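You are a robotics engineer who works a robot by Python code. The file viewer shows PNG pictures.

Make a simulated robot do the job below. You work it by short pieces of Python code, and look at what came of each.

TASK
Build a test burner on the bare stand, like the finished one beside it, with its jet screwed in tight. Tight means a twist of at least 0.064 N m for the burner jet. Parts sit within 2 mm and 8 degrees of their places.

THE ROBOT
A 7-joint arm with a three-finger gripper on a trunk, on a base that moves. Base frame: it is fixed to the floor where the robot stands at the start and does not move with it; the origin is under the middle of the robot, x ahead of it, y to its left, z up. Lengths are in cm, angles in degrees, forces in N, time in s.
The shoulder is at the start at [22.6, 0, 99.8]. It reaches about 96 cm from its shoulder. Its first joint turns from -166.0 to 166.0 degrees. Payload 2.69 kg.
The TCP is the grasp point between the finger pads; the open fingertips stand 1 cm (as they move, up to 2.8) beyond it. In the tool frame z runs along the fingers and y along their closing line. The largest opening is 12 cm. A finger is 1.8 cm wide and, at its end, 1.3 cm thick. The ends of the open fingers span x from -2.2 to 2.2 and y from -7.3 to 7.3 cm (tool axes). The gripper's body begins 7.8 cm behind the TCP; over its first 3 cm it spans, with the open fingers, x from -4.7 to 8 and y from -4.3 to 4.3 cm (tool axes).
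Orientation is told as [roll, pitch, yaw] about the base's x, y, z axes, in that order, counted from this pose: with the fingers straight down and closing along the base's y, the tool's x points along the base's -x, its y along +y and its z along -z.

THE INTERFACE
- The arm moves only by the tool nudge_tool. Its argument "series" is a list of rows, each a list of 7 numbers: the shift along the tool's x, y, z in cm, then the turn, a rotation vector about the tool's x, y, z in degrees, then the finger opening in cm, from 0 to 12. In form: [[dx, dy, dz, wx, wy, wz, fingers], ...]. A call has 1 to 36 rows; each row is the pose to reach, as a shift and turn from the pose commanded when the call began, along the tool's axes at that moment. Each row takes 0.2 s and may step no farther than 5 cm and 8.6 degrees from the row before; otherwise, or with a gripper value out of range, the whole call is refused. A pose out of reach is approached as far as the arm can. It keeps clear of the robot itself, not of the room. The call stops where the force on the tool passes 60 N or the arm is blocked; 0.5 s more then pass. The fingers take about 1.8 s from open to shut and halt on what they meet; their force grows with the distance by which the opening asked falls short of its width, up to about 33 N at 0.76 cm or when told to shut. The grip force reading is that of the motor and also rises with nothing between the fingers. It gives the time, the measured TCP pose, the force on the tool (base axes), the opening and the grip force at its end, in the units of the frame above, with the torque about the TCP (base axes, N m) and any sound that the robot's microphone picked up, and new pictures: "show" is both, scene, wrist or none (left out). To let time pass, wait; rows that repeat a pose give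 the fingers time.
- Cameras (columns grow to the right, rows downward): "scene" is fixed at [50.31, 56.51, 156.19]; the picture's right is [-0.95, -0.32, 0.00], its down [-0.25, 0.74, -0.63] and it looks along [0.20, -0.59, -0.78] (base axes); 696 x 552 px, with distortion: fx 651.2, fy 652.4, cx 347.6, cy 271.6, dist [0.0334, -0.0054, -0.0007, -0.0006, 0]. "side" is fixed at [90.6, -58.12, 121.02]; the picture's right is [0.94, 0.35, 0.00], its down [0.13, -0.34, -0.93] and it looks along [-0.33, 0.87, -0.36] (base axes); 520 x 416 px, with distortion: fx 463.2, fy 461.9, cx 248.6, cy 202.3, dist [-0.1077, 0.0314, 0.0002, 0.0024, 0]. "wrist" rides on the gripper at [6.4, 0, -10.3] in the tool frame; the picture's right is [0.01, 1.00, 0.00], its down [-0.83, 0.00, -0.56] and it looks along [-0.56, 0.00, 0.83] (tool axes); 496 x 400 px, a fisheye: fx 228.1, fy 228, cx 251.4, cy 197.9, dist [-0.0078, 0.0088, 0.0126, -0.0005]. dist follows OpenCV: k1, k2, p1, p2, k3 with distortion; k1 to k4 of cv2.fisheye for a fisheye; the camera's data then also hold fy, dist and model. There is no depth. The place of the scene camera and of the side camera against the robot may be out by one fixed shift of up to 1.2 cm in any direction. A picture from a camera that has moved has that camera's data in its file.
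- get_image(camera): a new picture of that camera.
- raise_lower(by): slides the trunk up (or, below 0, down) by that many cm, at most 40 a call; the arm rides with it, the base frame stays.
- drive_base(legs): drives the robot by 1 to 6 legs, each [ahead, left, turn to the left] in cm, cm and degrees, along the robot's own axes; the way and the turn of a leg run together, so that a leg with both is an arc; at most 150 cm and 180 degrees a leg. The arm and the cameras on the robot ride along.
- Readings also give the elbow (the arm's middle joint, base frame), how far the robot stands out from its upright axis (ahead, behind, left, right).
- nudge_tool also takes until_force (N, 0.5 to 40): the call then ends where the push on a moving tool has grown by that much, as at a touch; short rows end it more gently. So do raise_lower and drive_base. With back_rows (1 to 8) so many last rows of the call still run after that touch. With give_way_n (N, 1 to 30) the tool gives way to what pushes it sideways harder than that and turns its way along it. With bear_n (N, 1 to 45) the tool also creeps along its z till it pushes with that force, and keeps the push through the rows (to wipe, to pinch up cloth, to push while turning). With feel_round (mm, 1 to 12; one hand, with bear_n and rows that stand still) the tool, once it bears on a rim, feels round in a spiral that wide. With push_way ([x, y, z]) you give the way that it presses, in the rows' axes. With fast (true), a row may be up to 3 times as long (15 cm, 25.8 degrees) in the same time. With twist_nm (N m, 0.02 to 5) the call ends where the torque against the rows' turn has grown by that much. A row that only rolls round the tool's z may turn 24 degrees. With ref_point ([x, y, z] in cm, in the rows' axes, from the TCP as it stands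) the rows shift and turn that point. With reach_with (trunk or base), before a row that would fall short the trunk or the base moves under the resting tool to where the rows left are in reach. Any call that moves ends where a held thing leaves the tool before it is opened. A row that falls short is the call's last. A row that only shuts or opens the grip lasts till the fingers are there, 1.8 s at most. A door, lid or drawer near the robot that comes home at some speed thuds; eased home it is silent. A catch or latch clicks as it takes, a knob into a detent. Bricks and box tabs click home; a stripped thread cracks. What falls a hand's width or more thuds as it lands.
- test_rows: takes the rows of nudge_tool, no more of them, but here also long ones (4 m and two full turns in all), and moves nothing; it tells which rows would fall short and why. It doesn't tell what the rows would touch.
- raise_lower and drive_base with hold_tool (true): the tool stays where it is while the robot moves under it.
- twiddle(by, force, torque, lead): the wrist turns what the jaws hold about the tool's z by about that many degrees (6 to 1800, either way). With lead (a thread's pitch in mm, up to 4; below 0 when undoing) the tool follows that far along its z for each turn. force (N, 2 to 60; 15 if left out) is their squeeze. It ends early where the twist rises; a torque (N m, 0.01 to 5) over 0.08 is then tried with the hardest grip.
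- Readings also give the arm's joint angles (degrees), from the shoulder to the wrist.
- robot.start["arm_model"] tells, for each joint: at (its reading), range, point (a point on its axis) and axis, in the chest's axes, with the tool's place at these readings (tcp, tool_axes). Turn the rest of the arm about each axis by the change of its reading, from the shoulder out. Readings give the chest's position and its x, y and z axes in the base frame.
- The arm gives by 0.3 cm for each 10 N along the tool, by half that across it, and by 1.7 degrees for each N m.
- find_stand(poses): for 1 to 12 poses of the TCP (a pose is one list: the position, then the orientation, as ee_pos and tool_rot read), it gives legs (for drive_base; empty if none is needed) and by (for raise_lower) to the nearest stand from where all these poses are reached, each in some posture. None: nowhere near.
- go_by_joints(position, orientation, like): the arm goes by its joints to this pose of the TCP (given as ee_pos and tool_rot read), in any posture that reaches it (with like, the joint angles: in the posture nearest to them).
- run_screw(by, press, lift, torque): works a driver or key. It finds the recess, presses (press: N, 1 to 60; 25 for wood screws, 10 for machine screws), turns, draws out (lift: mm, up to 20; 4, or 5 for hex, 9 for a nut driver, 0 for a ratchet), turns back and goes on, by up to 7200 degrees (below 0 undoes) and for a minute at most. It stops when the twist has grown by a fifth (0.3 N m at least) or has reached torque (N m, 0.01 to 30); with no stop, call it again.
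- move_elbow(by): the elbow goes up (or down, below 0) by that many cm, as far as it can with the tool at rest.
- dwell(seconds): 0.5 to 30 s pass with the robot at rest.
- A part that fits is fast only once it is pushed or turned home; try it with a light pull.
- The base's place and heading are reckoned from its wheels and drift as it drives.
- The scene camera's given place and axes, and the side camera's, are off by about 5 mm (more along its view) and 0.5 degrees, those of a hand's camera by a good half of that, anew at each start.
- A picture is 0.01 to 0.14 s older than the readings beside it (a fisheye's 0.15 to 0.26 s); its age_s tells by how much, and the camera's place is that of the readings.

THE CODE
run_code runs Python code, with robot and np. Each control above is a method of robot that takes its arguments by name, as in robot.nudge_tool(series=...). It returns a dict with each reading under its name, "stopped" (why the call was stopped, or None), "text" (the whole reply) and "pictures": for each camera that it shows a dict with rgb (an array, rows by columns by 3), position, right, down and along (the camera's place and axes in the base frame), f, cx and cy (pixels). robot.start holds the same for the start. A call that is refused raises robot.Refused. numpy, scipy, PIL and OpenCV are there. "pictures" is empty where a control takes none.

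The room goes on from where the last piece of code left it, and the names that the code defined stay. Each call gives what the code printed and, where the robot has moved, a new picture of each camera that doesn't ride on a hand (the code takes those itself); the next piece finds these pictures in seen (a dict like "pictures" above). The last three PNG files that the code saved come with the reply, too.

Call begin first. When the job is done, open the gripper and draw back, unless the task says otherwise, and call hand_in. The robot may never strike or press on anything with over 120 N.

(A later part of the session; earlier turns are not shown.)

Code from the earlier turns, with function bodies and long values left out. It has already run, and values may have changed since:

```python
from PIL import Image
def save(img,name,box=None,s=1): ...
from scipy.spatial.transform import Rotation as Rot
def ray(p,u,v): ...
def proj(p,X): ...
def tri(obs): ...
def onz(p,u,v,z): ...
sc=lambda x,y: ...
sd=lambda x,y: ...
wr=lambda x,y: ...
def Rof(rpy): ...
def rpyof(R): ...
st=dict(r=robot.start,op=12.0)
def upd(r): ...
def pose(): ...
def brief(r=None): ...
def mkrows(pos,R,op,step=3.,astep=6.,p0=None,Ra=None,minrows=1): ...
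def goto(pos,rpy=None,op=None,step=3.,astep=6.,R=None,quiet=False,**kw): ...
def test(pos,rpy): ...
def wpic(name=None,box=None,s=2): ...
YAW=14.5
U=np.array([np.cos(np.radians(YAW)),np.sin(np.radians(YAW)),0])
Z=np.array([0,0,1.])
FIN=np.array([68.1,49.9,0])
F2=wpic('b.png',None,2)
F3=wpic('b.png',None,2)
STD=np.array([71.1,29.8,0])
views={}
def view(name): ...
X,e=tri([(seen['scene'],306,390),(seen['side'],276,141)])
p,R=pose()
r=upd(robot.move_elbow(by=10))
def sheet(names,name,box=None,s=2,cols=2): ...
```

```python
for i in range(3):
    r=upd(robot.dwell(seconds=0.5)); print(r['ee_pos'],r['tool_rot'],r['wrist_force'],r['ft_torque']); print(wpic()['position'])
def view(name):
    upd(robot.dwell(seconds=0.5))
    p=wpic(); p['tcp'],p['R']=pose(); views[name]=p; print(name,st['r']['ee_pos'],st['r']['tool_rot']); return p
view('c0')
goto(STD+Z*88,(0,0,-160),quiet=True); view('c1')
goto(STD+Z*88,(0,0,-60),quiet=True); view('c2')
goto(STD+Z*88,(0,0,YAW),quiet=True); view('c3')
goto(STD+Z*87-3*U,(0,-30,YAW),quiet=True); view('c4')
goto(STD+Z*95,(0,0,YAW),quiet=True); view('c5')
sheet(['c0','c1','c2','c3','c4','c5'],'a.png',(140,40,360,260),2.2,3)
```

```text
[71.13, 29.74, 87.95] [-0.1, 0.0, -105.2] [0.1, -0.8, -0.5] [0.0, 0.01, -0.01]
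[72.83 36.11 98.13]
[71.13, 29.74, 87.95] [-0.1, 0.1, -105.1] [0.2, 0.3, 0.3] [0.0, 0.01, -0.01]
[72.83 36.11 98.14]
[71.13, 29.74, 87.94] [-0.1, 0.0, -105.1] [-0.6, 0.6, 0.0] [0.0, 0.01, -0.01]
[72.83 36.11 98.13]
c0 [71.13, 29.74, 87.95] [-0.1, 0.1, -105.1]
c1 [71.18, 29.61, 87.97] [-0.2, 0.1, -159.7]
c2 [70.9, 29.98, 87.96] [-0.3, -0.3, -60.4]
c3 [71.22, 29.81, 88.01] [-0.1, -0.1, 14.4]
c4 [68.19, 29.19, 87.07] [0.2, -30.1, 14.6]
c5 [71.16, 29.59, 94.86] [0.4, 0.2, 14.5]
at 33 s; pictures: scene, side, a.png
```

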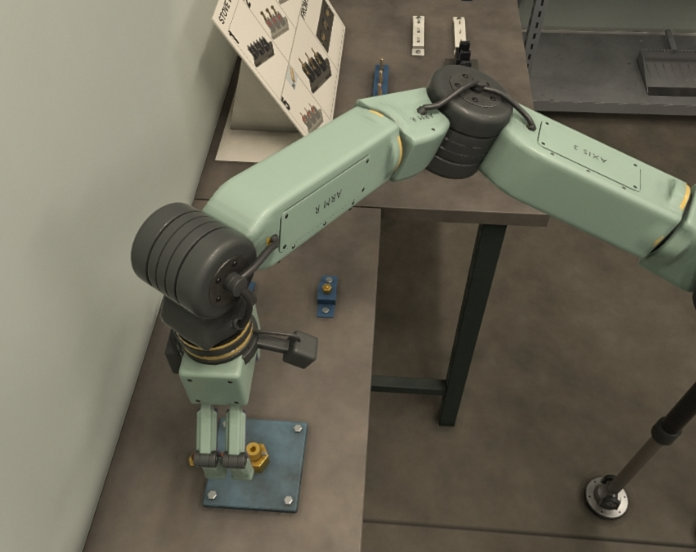

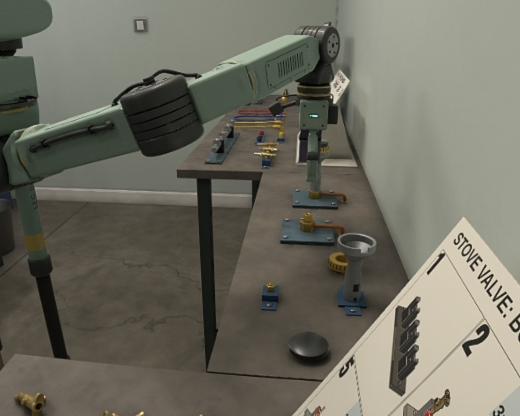

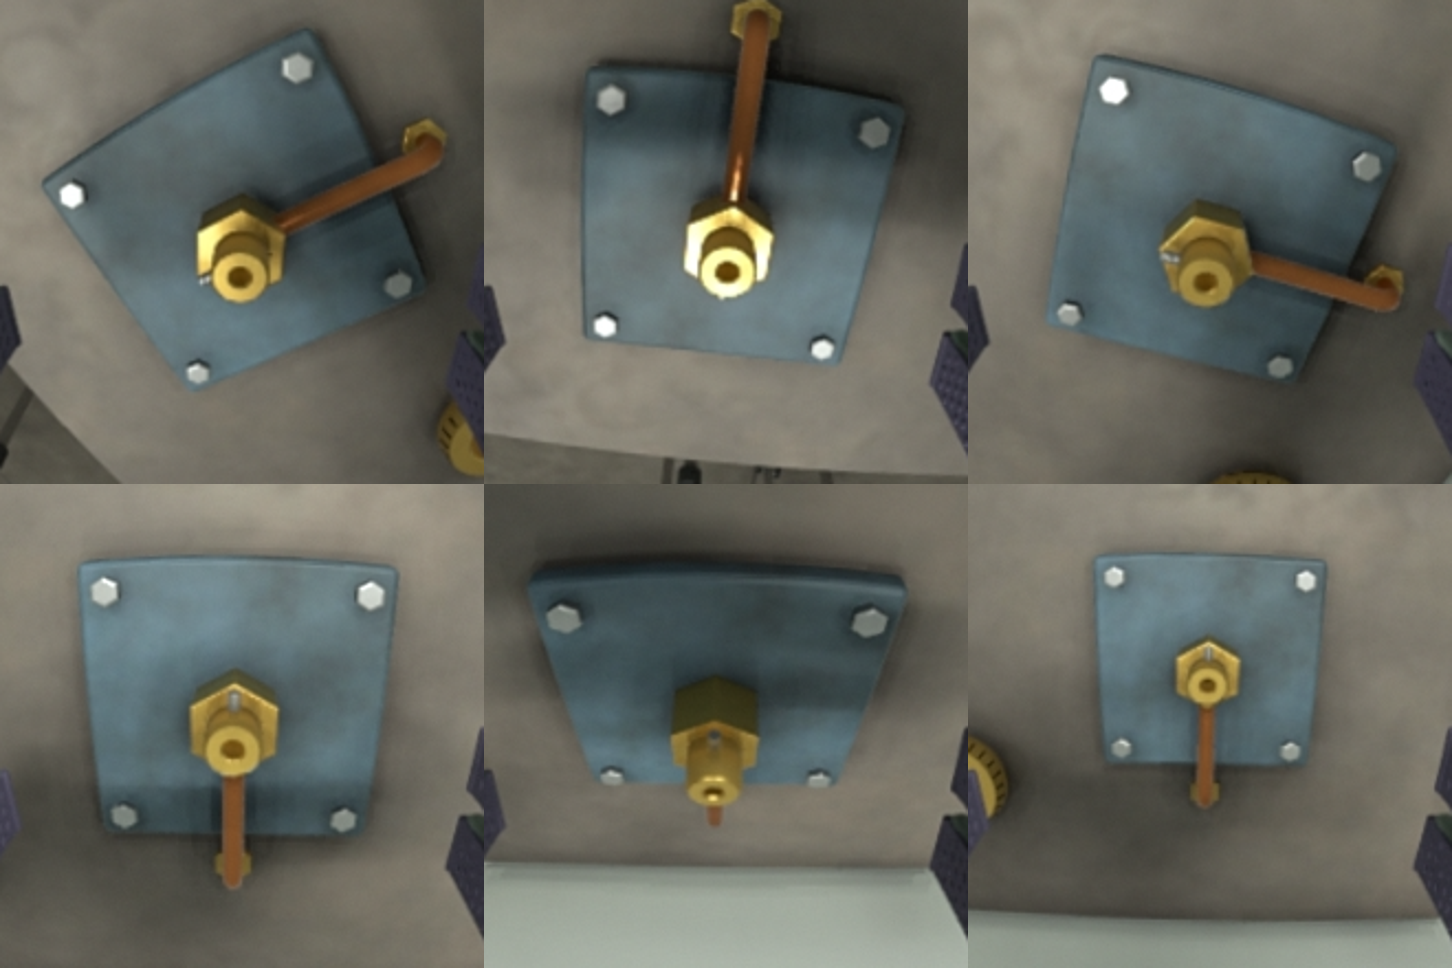

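```python
from scipy.optimize import least_squares
raw={'c0':dict(b2=(198,372),b3=(72,195),b4=(297,68),b1=(398,284),h=(240,277)),
'c1':dict(b2=(822,348),b3=(605,326),b4=(611,100),b1=(874,132),h=(727,271)),
'c2':dict(b2=(1070,313),b3=(1113,90),b4=(1366,166),b1=(1280,366),h=(1206,282)),
'c3':dict(b2=(105,592),b3=(371,595),b1=(124,816),b4=(343,820),h=(233,750)),
'c4':dict(b2=(564,618),b3=(869,622),b1=(611,777),b4=(819,779),h=(713,793)),
'c5':dict(b2=(1114,577),b3=(1305,581),b1=(1121,748),b4=(1290,750),h=(1207,685))}
obs=[]
for v,d in raw.items():
    for k,(x,y) in d.items(): obs.append((v,k,140+(x%484)/2.2-.5,40+(y%484)/2.2-.5))
def camR(p): return np.stack([p['right'],p['down'],p['along']],1)
def fix(p,c):
    q=dict(p); Rc=camR(p); q['position']=p['position']+Rc@c[:3]; Rn=Rc@Rot.from_rotvec(c[3:6],degrees=True).as_matrix()
    q['right'],q['down'],q['along']=Rn.T; return q
keys=['b1','b2','b3','b4','h']
X0=np.concatenate([tri([(views[v],u,w_) for v,k,u,w_ in obs if k==kk])[0] for kk in keys])
def res(x):
    c=x[:6];Xs=x[6:].reshape(-1,3);o=[]
    for v,k,u,w_ in obs: o+=list(proj(fix(views[v],c),Xs[keys.index(k)])[0]-(u,w_))
    return np.r_[np.array(o)/0.4,c[:3]/0.3,c[3:]/0.3]
x0=np.r_[np.zeros(6),X0];print(X0.reshape(-1,3),np.std(res(x0)[:-6])*.4)
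s=least_squares(res,x0);print(s.x[:6].round(3));print(s.x[6:].reshape(-1,3).round(3));print(np.std(s.fun[:-6])*.4)
print(np.sqrt(np.diag(np.linalg.inv(s.jac.T@s.jac))).round(3))
print((s.fun[:-6]*.4).reshape(6,-1).round(1))
CAL=s.x[:6].copy();B=s.x[6:].reshape(-1,3)
print(B[:4].mean(0), np.degrees(np.arctan2(*(B[0]+B[3]-B[1]-B[2])[[1,0]])))
```

```text
[[76.51 26.32 81.04]
 [67.71 24.29 81.11]
 [65.62 33.04 81.16]
 [74.38 35.11 81.11]
 [71.05 29.69 84.47]] 1.3164846194268767
[ 0.033 -0.069  0.06  -0.436  0.494  0.108]
[[76.518 26.472 81.278]
 [67.835 24.418 81.241]
 [65.726 33.074 81.286]
 [74.385 35.143 81.328]
 [71.124 29.78  84.581]]
0.5701595631953423
[0.048 0.057 0.158 0.141 0.184 0.231 0.052 0.044 0.053 0.044 0.053 0.045
 0.051 0.039 0.046 0.04  0.048 0.053 0.014 0.013 0.054]
[[ 0.2  0.  -0.5 -0.   0.1 -0.3  0.3  0.1  0.4  0.1]
 [-0.6 -0.7 -0.6 -0.2 -0.7 -0.1 -0.2 -0.2 -0.1  0.3]
 [-0.2  0.9  0.3  0.5  0.   0.6  0.   0.4  0.3  1. ]
 [ 0.8 -0.6  0.  -0.3  0.7 -1.   0.5 -1.5  1.  -0.9]
 [-0.8  0.1 -0.8 -0.1 -0.7  0.3 -1.4  0.3 -0.5 -0.5]
 [ 0.4  0.2  0.8  0.1  0.2  0.3  0.5  0.5  0.8  0.7]]
[71.11600882 29.77679441 81.28297887] 13.372385060594874
at 33 s; pictures: none, as the robot has not moved
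```

```python
YAW=13.4
U=np.array([np.cos(np.radians(YAW)),np.sin(np.radians(YAW)),0]);V=np.array([-U[1],U[0],0])
STD=np.array([71.12,29.78,0]);JET=np.array([71.3,3.45,0])
goto(JET+Z*97-2*U,(0,0,YAW),quiet=True); view('j_hi')
goto(JET+Z*86,(0,0,YAW),quiet=True); view('j0'); print(st['r']['elbow'])
goto(JET+Z*86,(0,0,YAW-70),quiet=True); view('j1')
goto(JET+Z*86,(0,0,YAW),quiet=True)
goto(JET+Z*84.5-1*U,(0,-35,YAW),quiet=True); view('j2');print(st['r']['elbow'])
save(views['j_hi']['rgb'],'a.png',None,2)
sheet(['j0','j1','j2'],'b.png',(205,120,295,230),5,3)
```

```text
j_hi [69.11, 2.98, 97.27] [-0.1, -0.3, 13.2]
j0 [71.39, 3.33, 86.09] [-0.2, 0.3, 13.8]
[48.39, -24.2, 106.42]
j1 [71.39, 3.57, 85.88] [0.0, -0.1, -56.7]
j2 [70.32, 3.19, 84.58] [0.1, -34.9, 12.9]
[39.98, -31.64, 103.15]
at 46 s; pictures: scene, side, a.png, b.png
```

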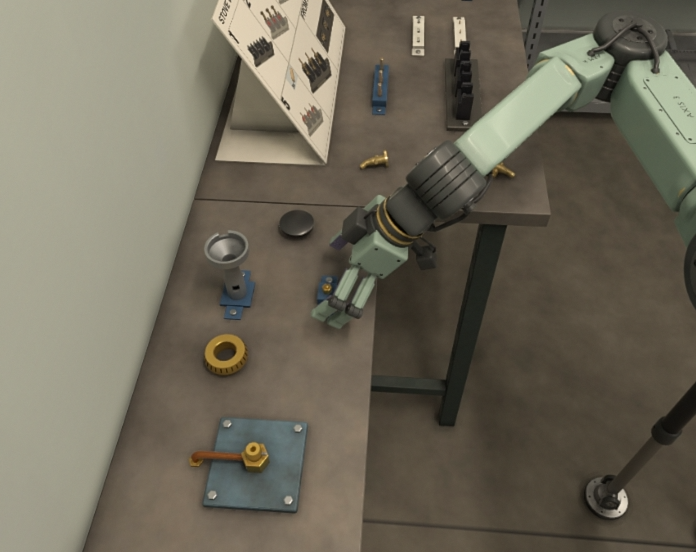

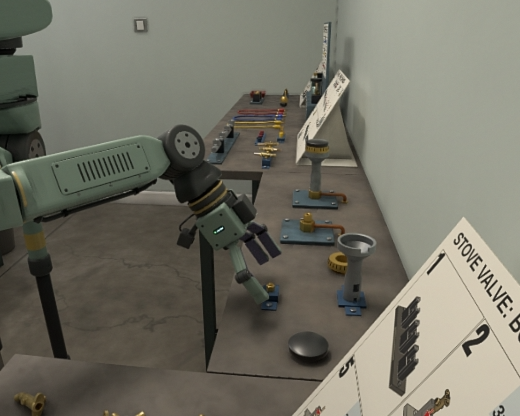

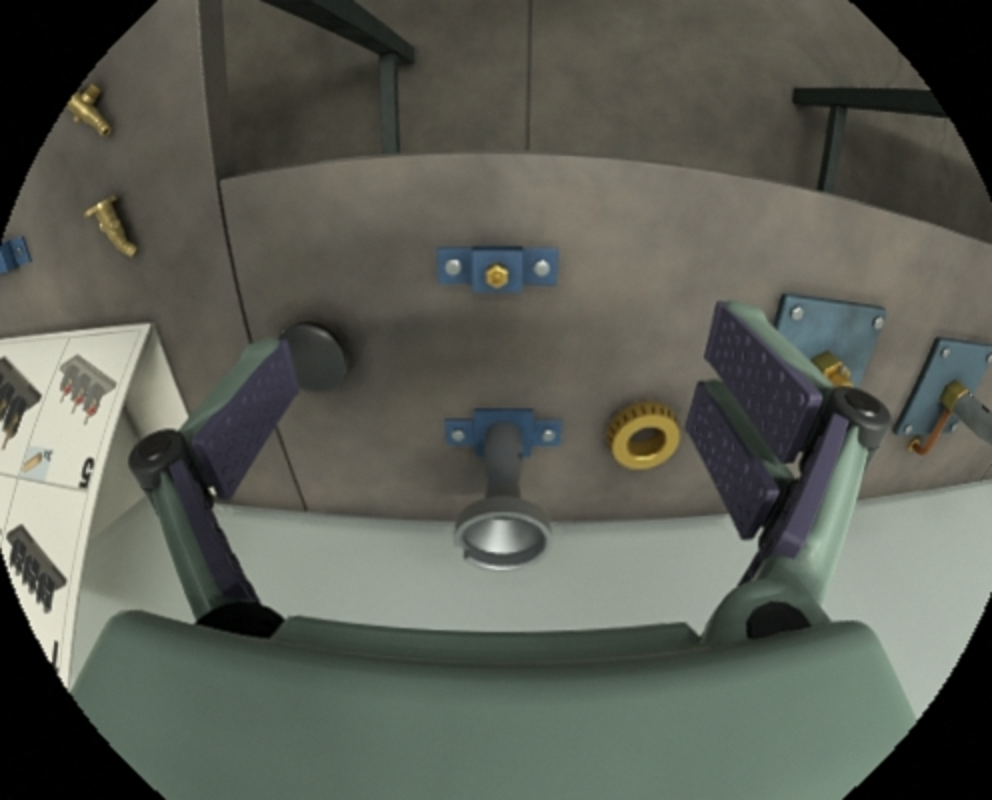

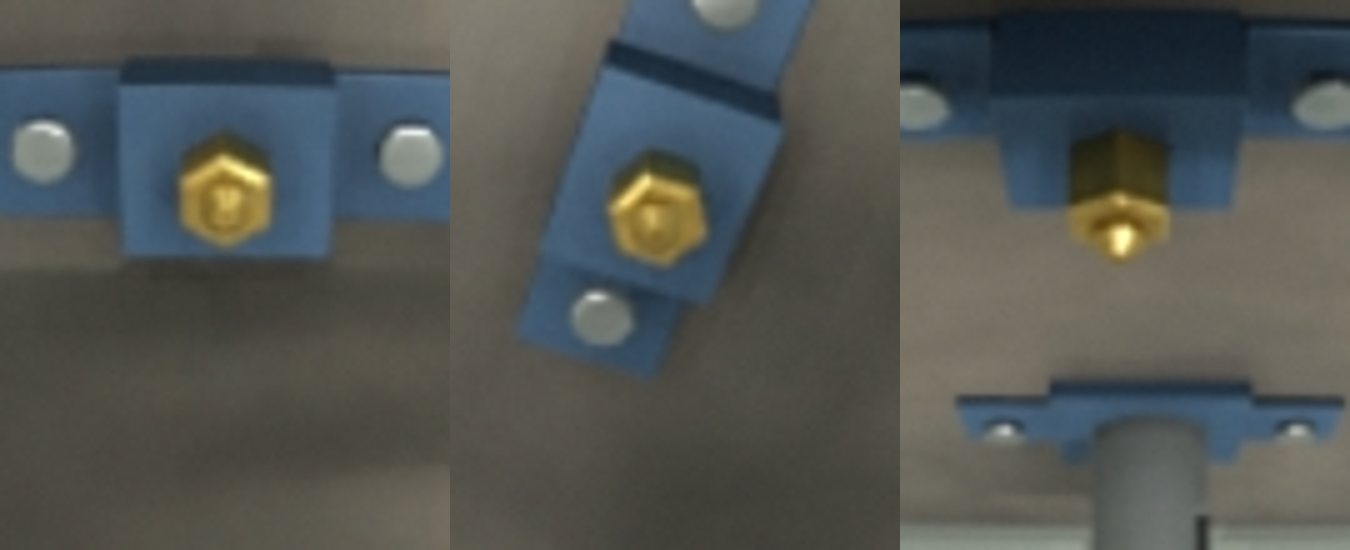

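```python
def cv(n): return fix(views[n],CAL)
def tp(n,x,y,box,s,w): return (cv(n),box[0]+(x%w[0])/s-.5,box[1]+(y%w[1])/s-.5)
f=lambda n,x,y: tp(n,x,y,(205,120),5,(450,550))
print('front top',tri([f('j0',226,152),f('j1',609,203),f('j2',1120,192)]))
print('front L',tri([f('j0',181,175),f('j1',618,247),f('j2',1070,210)]))
print('front R',tri([f('j0',271,175),f('j1',651,167),f('j2',1170,212)]))
print('front bot',tri([f('j0',226,130),f('j2',1121,127)]))
print('centre',tri([f('j0',226,199),f('j1',658,217),f('j2',1120,222)]))
print('nose',tri([f('j0',226,212),f('j1',657,230),f('j2',1120,262)]))
print('block',tri([f('j0',121,85),f('j2',993,95)]),tri([f('j0',335,87),f('j2',1246,97),f('j1',609,66)]))
CRN=np.array([80.6,17.4,0]);TUB=np.array([84.0,7.05,0]);CAP=np.array([80.35,-7.9,0])
goto(JET+Z*97,(0,0,YAW),quiet=True)
goto(CRN-8*U+2*V+Z*96,(0,0,YAW),quiet=True)
goto(CRN-7*U+2*V+Z*86,(0,-35,YAW),quiet=True); view('k0')
save(views['k0']['rgb'],'a.png',None,2)
save(views['k0']['rgb'],'b.png',(180,130,280,220),8)
```

```text
front top (array([70.72,  3.39, 82.22]), [0.15, 0.08, 0.09])
front L (array([71.17,  2.89, 82.26]), [0.14, 0.07, 0.09])
front R (array([70.91,  4.08, 82.25]), [0.11, 0.05, 0.1])
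front bot (array([70.93,  3.47, 81.06]), [0.09, 0.09])
centre (array([71.39,  3.56, 82.23]), [0.15, 0.07, 0.1])
nose (array([71.35,  3.57, 82.77]), [0.12, 0.05, 0.1])
block (array([70.62,  1.84, 81.03]), [0.11, 0.11]) (array([69.8 ,  4.72, 81.22]), [0.14, 0.09, 0.06])
k0 [73.26, 17.66, 86.05] [0.2, -35.1, 13.4]
at 51 s; pictures: scene, side, a.png, b.png
```

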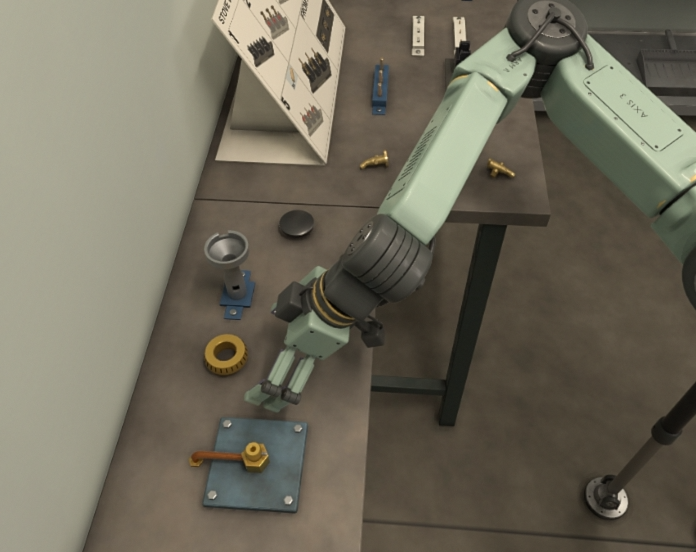

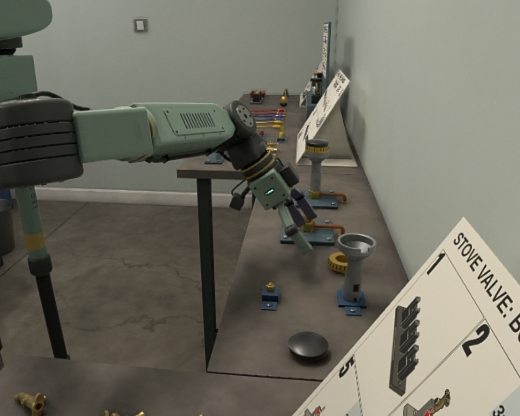

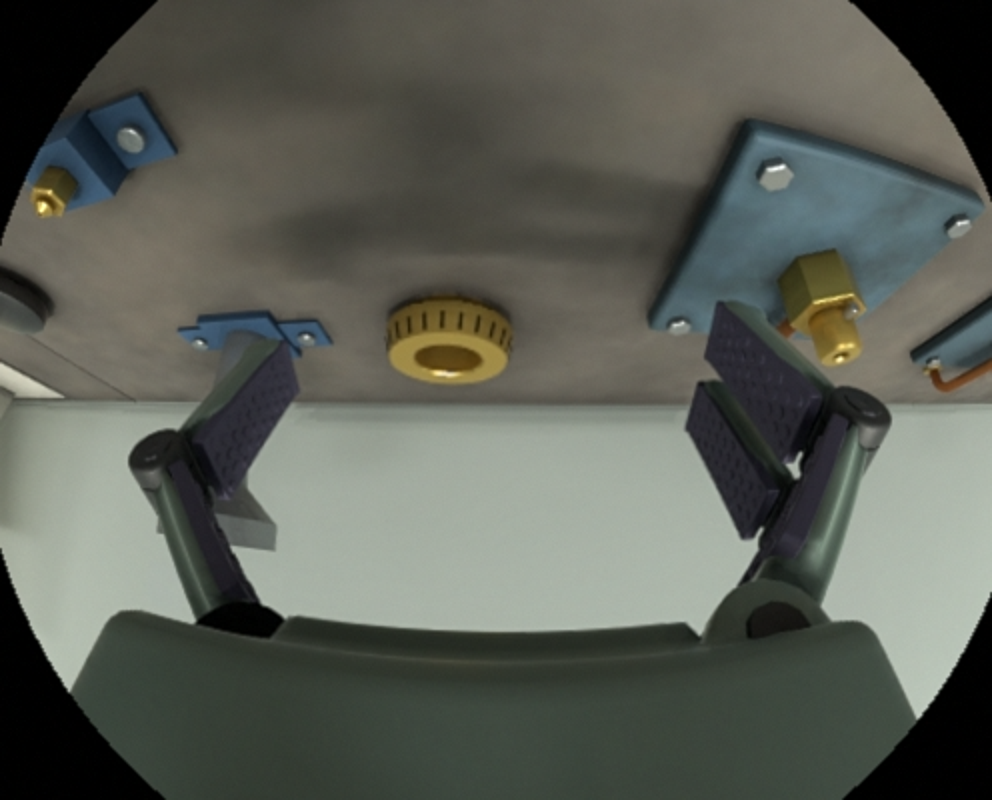

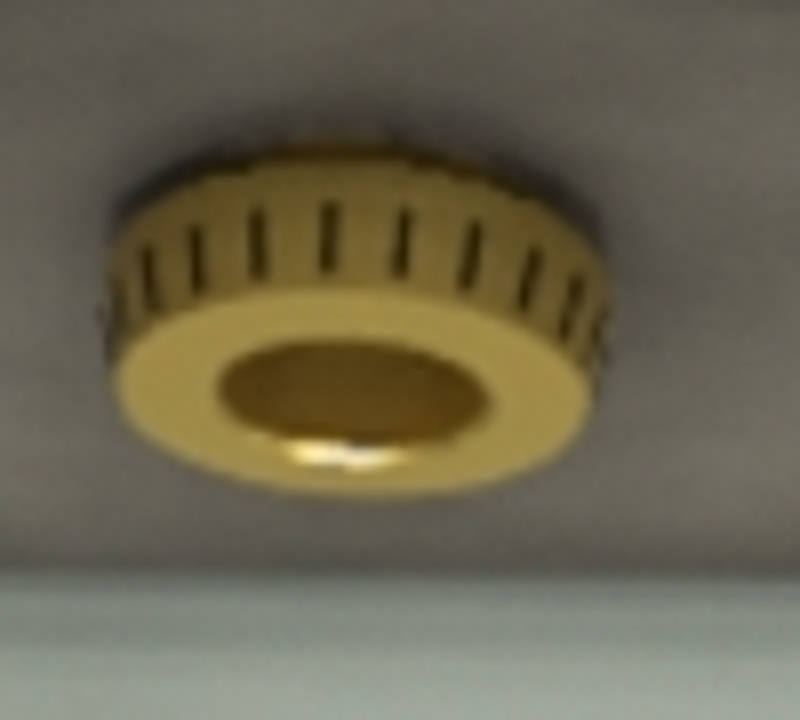

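```python
JET=np.array([71.37,3.55,0])
goto(CRN-9*U+2*V+Z*97,(0,0,YAW),quiet=True)
goto(JET+Z*92,(0,0,YAW),quiet=True)
def grip(op,n=1,**kw):
    st['op']=op
    r=upd(robot.nudge_tool(series=[[0,0,0,0,0,0,op]]*n,**kw)); brief(); return r
grip(2.4); view('g24')
g24=dict(scene=robot.get_image(camera='scene')['pictures']['scene'],side=robot.get_image(camera='side')['pictures']['side'])
grip(1.2); view('g12')
g12=dict(scene=robot.get_image(camera='scene')['pictures']['scene'],side=robot.get_image(camera='side')['pictures']['side'])
sheet(['g24','g12'],'a.png',(170,100,330,330),4,2)
save(g12['scene']['rgb'],'b.png',(270,170,390,330),6)
save(g12['side']['rgb'],'c.png',(220,170,320,320),6)
```

```text
{'t': 55.8, 'stopped': None, 'ee_pos': [71.19, 3.77, 91.98], 'tool_rot': [-0.2, 0.0, 13.1], 'wrist_force': [0.0, 0.2, 0.6], 'ft_torque': [-0.03, -0.03, -0.01], 'opening': 2.43, 'grip_force': 0.1, 'joint angles': [48.0, 104.3, -78.2, 100.7, -73.7, 98.7, -137.7]} [('mean force', [-0.27, 0.04, 0.16])]
g24 [71.19, 3.77, 91.98] [-0.2, 0.0, 13.1]
{'t': 56.9, 'stopped': None, 'ee_pos': [71.19, 3.76, 91.98], 'tool_rot': [-0.2, 0.0, 13.1], 'wrist_force': [0.3, 0.5, -0.1], 'ft_torque': [0.01, 0.0, 0.0], 'opening': 1.15, 'grip_force': 0.1, 'joint angles': [48.0, 104.3, -78.2, 100.7, -73.7, 98.7, -137.7]} [('mean force', [-0.31, -0.31, -0.02])]
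g12 [71.19, 3.77, 91.98] [-0.2, 0.0, 13.1]
at 57 s; pictures: scene, side, a.png, b.png, c.png
```

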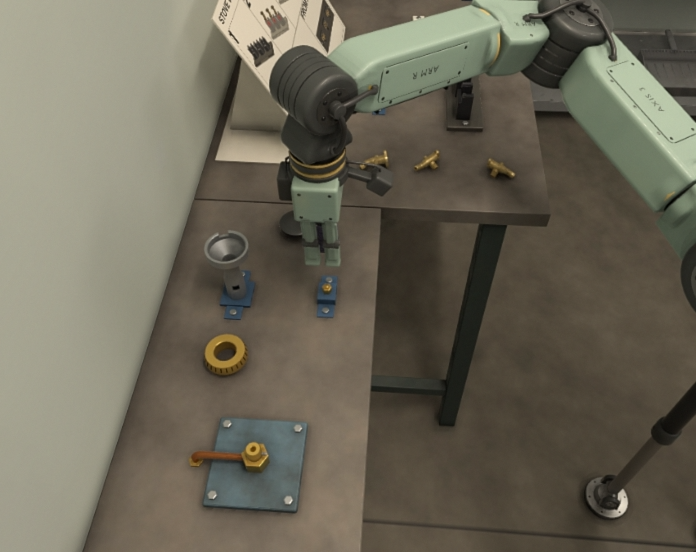

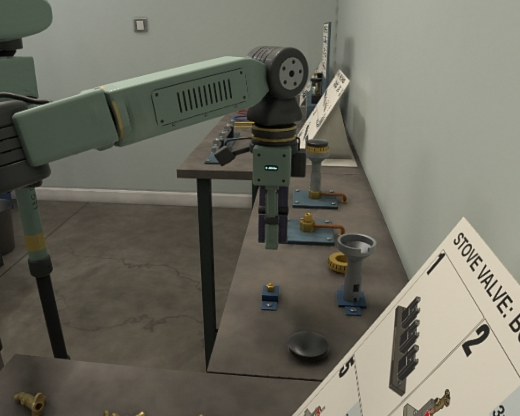

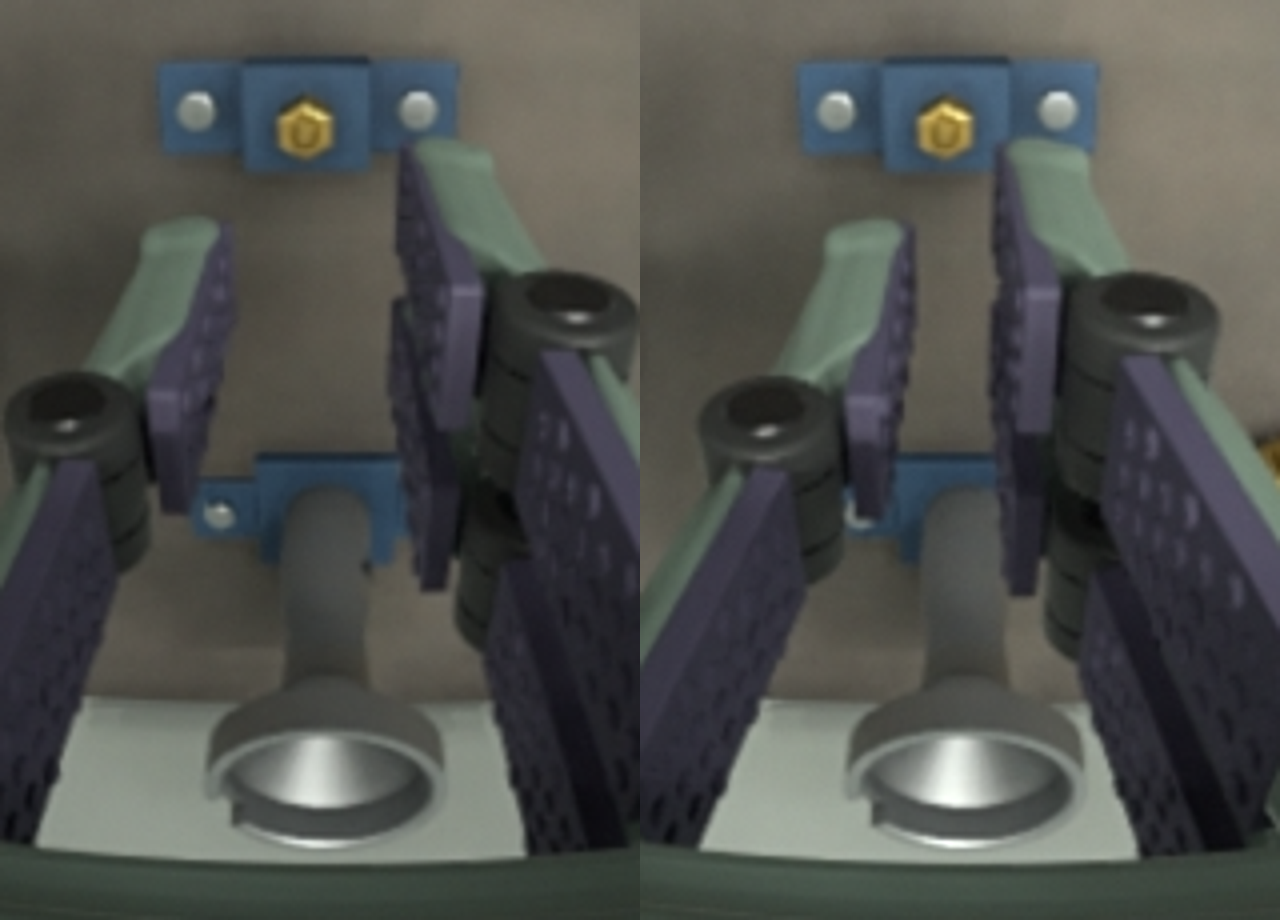

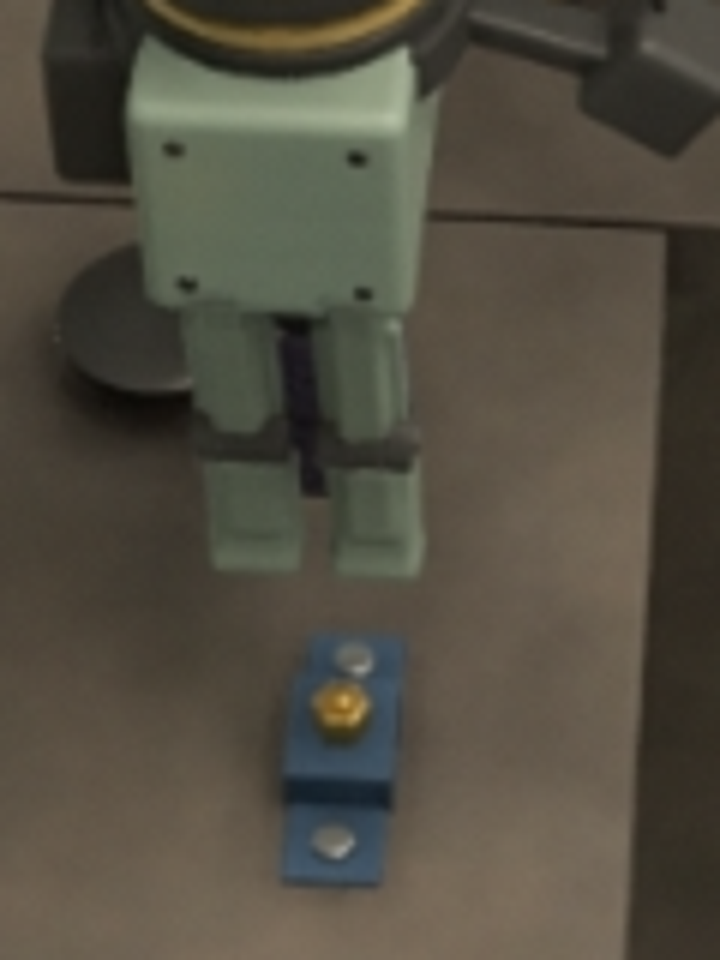

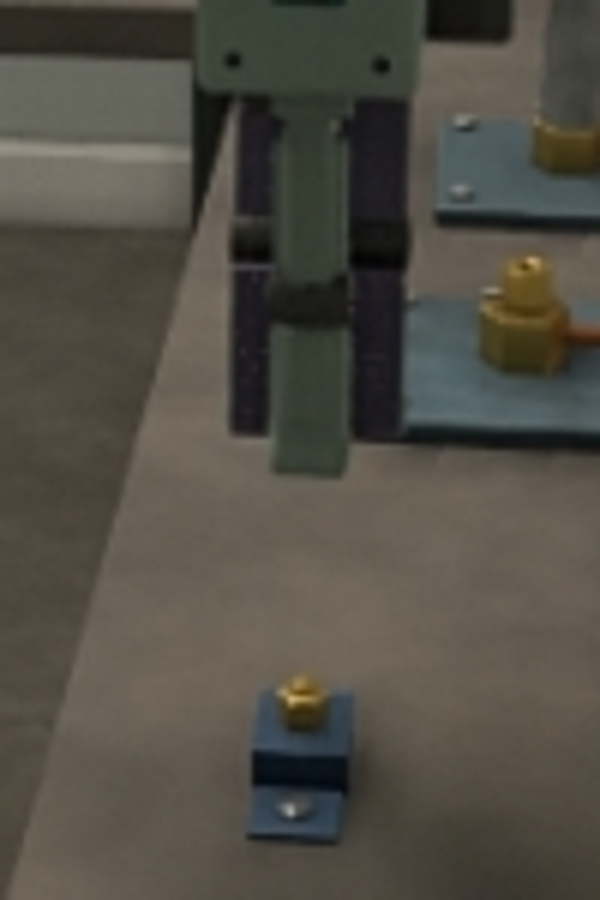

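```python
def tray(n,u,v):
    p=cv(n);o,d=ray(p,u,v);return p['R'].T@(o-p['tcp']),p['R'].T@d
def onplane(n,u,v,ax,val):
    o,d=tray(n,u,v);return (o+d*(val-o[ax])/d[ax]).round(2)
g=lambda x,y:(170+(x%640)/4-.5,100+y/4-.5)
print('single tip',onplane('g12',*g(915,229),0,0.9),onplane('g24',*g(234,226),0,0.9))
print('pair tip',onplane('g12',*g(995,148),0,2.2),onplane('g24',*g(400,148),0,2.2))
print('single top',onplane('g12',*g(886,400),0,0.9),'pair top',onplane('g12',*g(1028,292),0,2.2))
print('far pair tip',onplane('g24',*g(392,300),0,-0.4))
p,R=pose()
for nm,cam,uv in [('side single',g12['side'],(220+310/6-.5,170+476/6-.5)),('scene pair',g12['scene'],(270+318/6-.5,170+574/6-.5))]:
    o,d=ray(cam,*uv);o=R.T@(o-p);d=R.T@d
    y=-1.7 if 'single' in nm else 1.7
    print(nm,o+d*(y-o[1])/d[1])
f2=lambda n,x,y: tp(n,x,y,(170,100),4,(640,920))
print(onz(*f2('g12',945,131),82.23),onz(*f2('g24',305,131),82.23))
```

```text
single tip [ 0.9  -0.47  1.74] [ 0.9  -1.08  1.86]
pair tip [2.2  0.65 1.6 ] [2.2  1.28 1.64]
single top [ 0.9  -0.6  -2.63] pair top [ 2.2   0.81 -2.68]
far pair tip [-0.4   1.3   1.99]
side single [-0.25384213 -1.7         2.86111239]
scene pair [-0.193136    1.7         2.83211387]
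[71.38  3.63 82.23] [71.38  3.63 82.23]
at 57 s; pictures: none, as the robot has not moved
```

```python
def err(pos,R):
    p,Ra=pose(); return np.array(pos)-p, Rot.from_matrix(R@Ra.T).as_rotvec(degrees=True)
def fine(pos,rpy=None,R=None,n=4,tol=0.04,atol=0.25,op=None,**kw):
    if R is None: R=Rof(rpy)
    for i in range(n):
        e,a=err(pos,R)
        if np.abs(e).max()<tol and np.abs(a).max()<atol and (op is None or op==st['op']): break
        r=goto(pos,R=R,op=op,quiet=True,**kw)
        if r['stopped']: break
        upd(robot.dwell(seconds=0.5))
    e,a=err(pos,R); print('fine',i,e.round(2),a.round(2))
JET=np.array([71.38,3.58,0])
fine(JET+Z*86.5,(0,0,YAW),op=2.1)
view('j3')
sheet(['j3'],'a.png',(190,110,310,230),8,1)
print(proj(cv('j3'),JET+Z*82.23))
```

```text
fine 3 [ 0.05 -0.12 -0.02] [-0.46  0.2  -0.2 ]
j3 [71.33, 3.7, 86.52] [0.4, -0.3, 13.6]
[[243.78599673 158.16543346]]
at 62 s; pictures: scene, side, a.png
```

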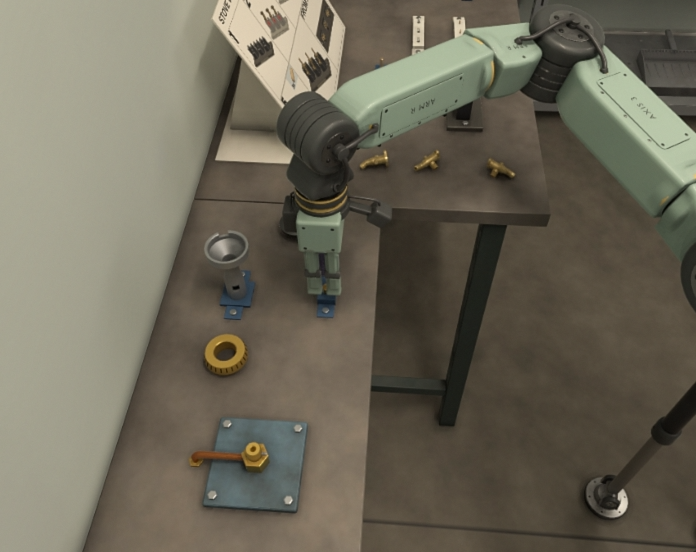

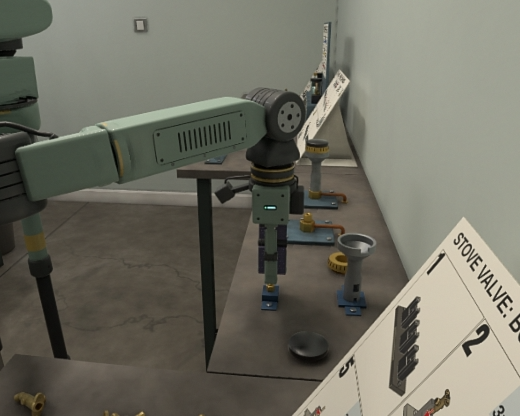

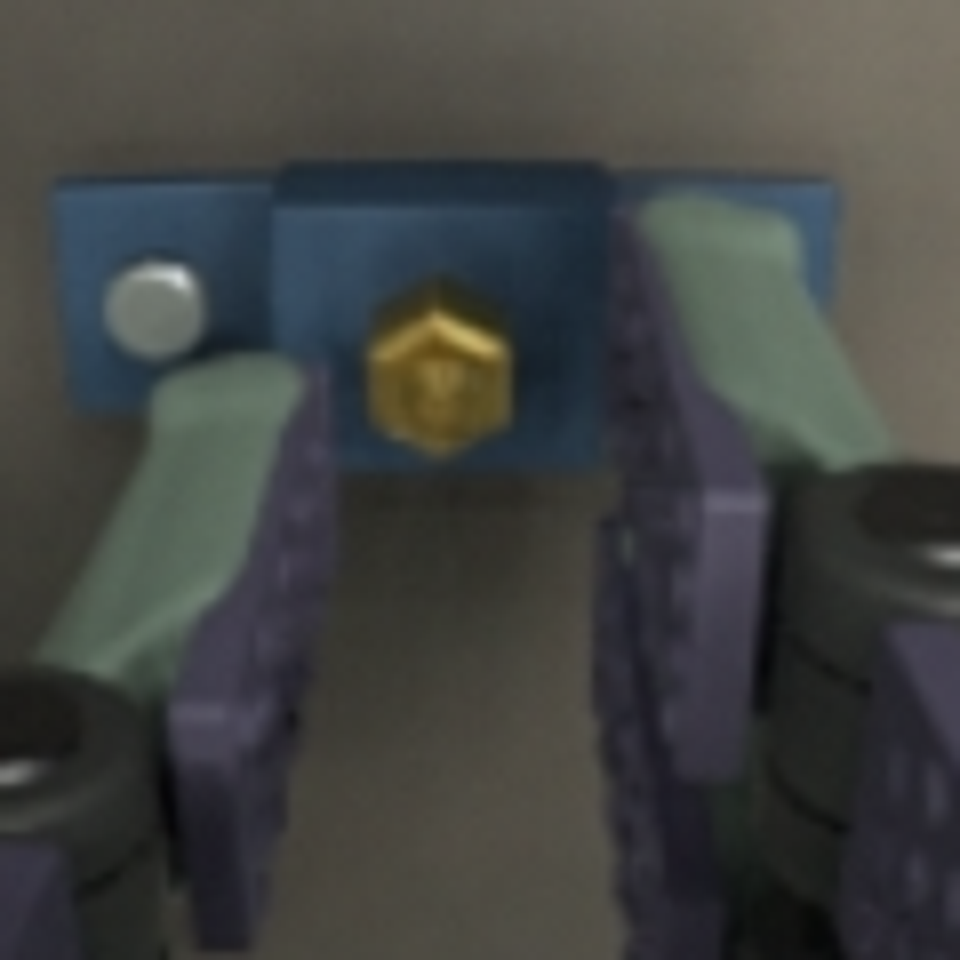

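```python
def rel(d=(0,0,0),rv=(0,0,0),op=None,n=1,hold=0,**kw):
    # shift d and turn rv in base axes, from the commanded pose
    if op is None: op=st['op']
    st['op']=op
    p,R=pose(); dt=R.T@np.array(d,float); wt=R.T@np.array(rv,float)
    rows=[[*map(float,dt*k/n),*map(float,wt*k/n),float(op)] for k in range(1,n+1)]
    rows+= [rows[-1]]*hold
    return upd(robot.nudge_tool(series=rows,**kw))
def fine(pos,rpy=None,R=None,n=6,tol=0.04,atol=0.25,g=0.5,verbose=False):
    if R is None: R=Rof(rpy)
    for i in range(n):
        e,a=err(pos,R)
        if verbose: print(e.round(2),a.round(2))
        if np.abs(e).max()<tol and np.abs(a).max()<atol: break
        r=rel(e*g,a*g,hold=2)
        if r['stopped']: print(r['stopped']);break
    e,a=err(pos,R); print('fine',i,e.round(2),a.round(2))
print(onz(*tp('j3',440,385,(190,110),8,(960,960)),82.23))
JET=np.array([71.38,3.56,0])
fine(JET+Z*85.2,(0,0,YAW),verbose=True,n=8)
view('j4')
sheet(['j4'],'a.png',(190,110,310,230),8,1)
```

```text
[71.33  3.62 82.23]
[ 0.05 -0.14 -1.32] [-0.46  0.2  -0.2 ]
[ 0.12 -0.13 -0.51] [-0.46  0.2  -0.2 ]
[ 0.09  0.19 -0.27] [ 0.22 -0.05 -0.2 ]
[-0.03 -0.01 -0.17] [0.19 0.05 0.3 ]
[-0.03  0.07 -0.02] [0.19 0.05 0.3 ]
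[-0.04  0.08 -0.03] [-0.34 -0.29 -0.3 ]
[ 0.01 -0.11 -0.03] [ 0.22 -0.05 -0.2 ]
[ 0.01 -0.11 -0.04] [ 0.22 -0.05 -0.2 ]
fine 7 [-0.04 -0.02 -0.03] [-0.26  0.25 -0.  ]
j4 [71.42, 3.57, 85.23] [0.1, -0.3, 13.4]
at 69 s; pictures: scene, side, a.png
```

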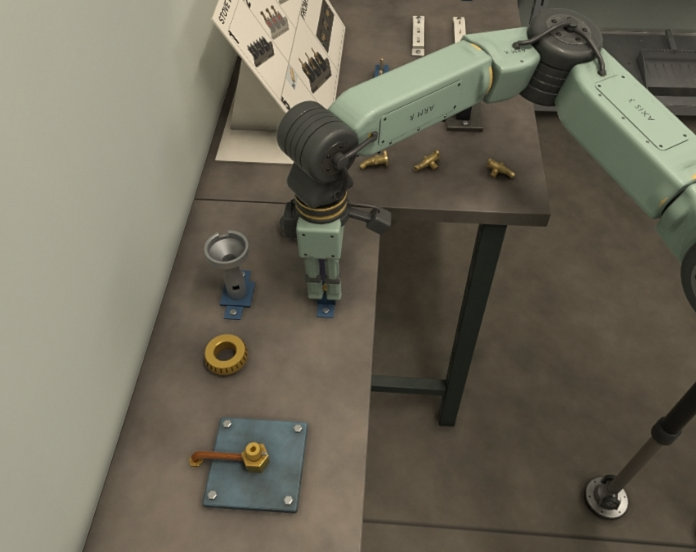

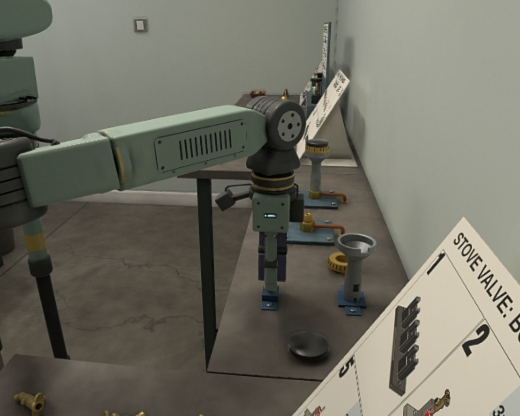

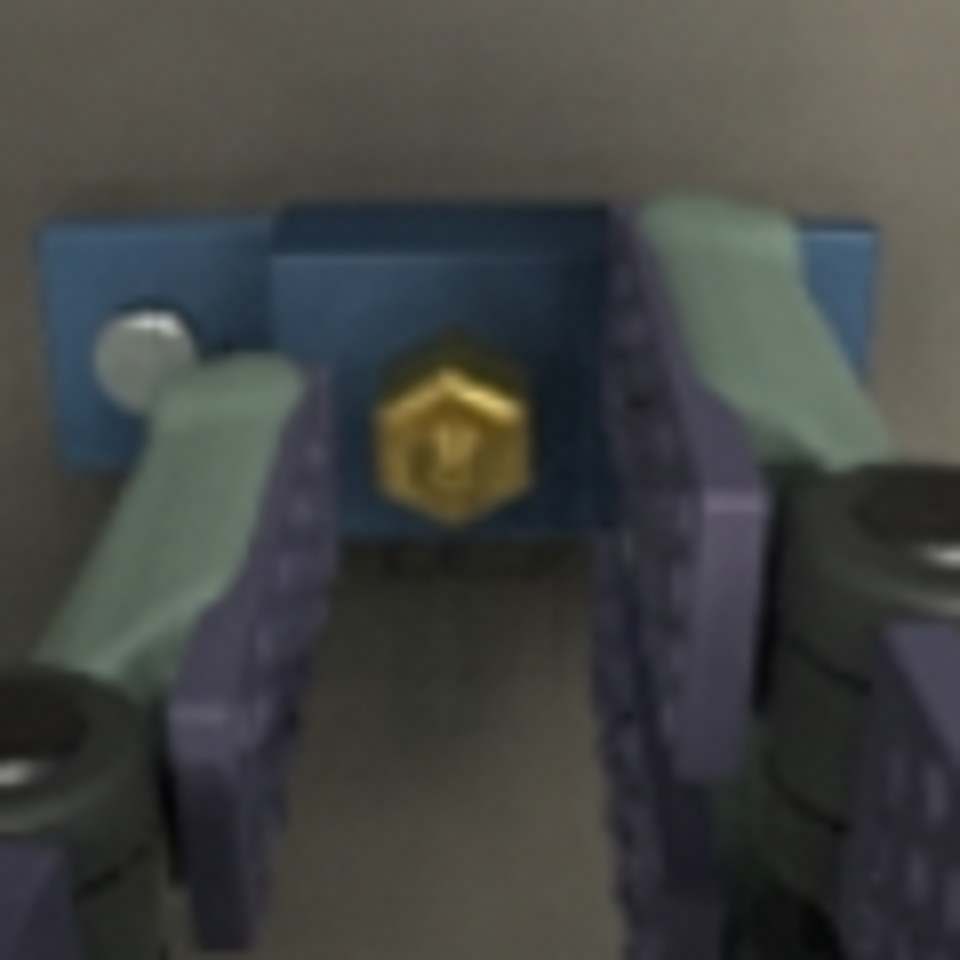

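```python
r=rel((0,0,-1.0),n=5); brief()
r=rel((0,0,-1.8),n=24,until_force=3); brief(); print(r['text'])
view('j5')
sheet(['j5'],'a.png',(190,110,310,230),8,1)
```

```text
{'t': 69.9, 'stopped': None, 'ee_pos': [71.37, 3.62, 84.3], 'tool_rot': [0.1, -0.3, 13.3], 'wrist_force': [-0.1, -0.9, 1.4], 'ft_torque': [-0.08, 0.02, 0.02], 'opening': 2.04, 'grip_force': 0.1, 'joint angles': [49.1, 98.5, -84.7, 105.1, -80.4, 92.7, -136.7]} []
{'t': 71.0, 'stopped': "stopped in row 3: the force on the tool changed by as much as was asked; the commanded pose now lies on the row's line, as far along as the tool got", 'ee_pos': [71.36, 3.62, 84.3], 'tool_rot': [0.1, -0.3, 13.4], 'wrist_force': [0.2, -0.9, -0.2], 'ft_torque': [-0.02, 0.02, -0.02], 'opening': 2.04, 'grip_force': 0.2, 'joint angles': [49.1, 98.5, -84.7, 105.1, -80.4, 92.7, -136.7]} []
t: 71.0
ee_pos: [71.36, 3.62, 84.3]
tool_rot: [0.1, -0.3, 13.4]
wrist_force: [0.2, -0.9, -0.2]
ft_torque: [-0.02, 0.02, -0.02]
opening: 2.04
grip_force: 0.2
joint angles: [49.1, 98.5, -84.7, 105.1, -80.4, 92.7, -136.7]
elbow: [48.51, -24.55, 105.49]
joints allow a turn about the tool's z of: [310.0, -30.0]
trunk travel left (down, up): [-57.4, 3.9]
robot x, y, heading: [0.02, 0.19, -0.2]
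stands out: [76.2, 30.6, 30.6, 31.3]
chest position: [12.58, 0.02, 99.84]
chest axes: [[1.0, 0.0, 0.0], [0.0, 1.0, 0.0], [0.0, 0.0, 1.0]]
stopped in row 3: the force on the tool changed by as much as was asked; the commanded pose now lies on the row's line, as far along as the tool got
j5 [71.35, 3.51, 84.13] [0.2, -0.3, 13.4]
at 72 s; pictures: scene, side, a.png
```

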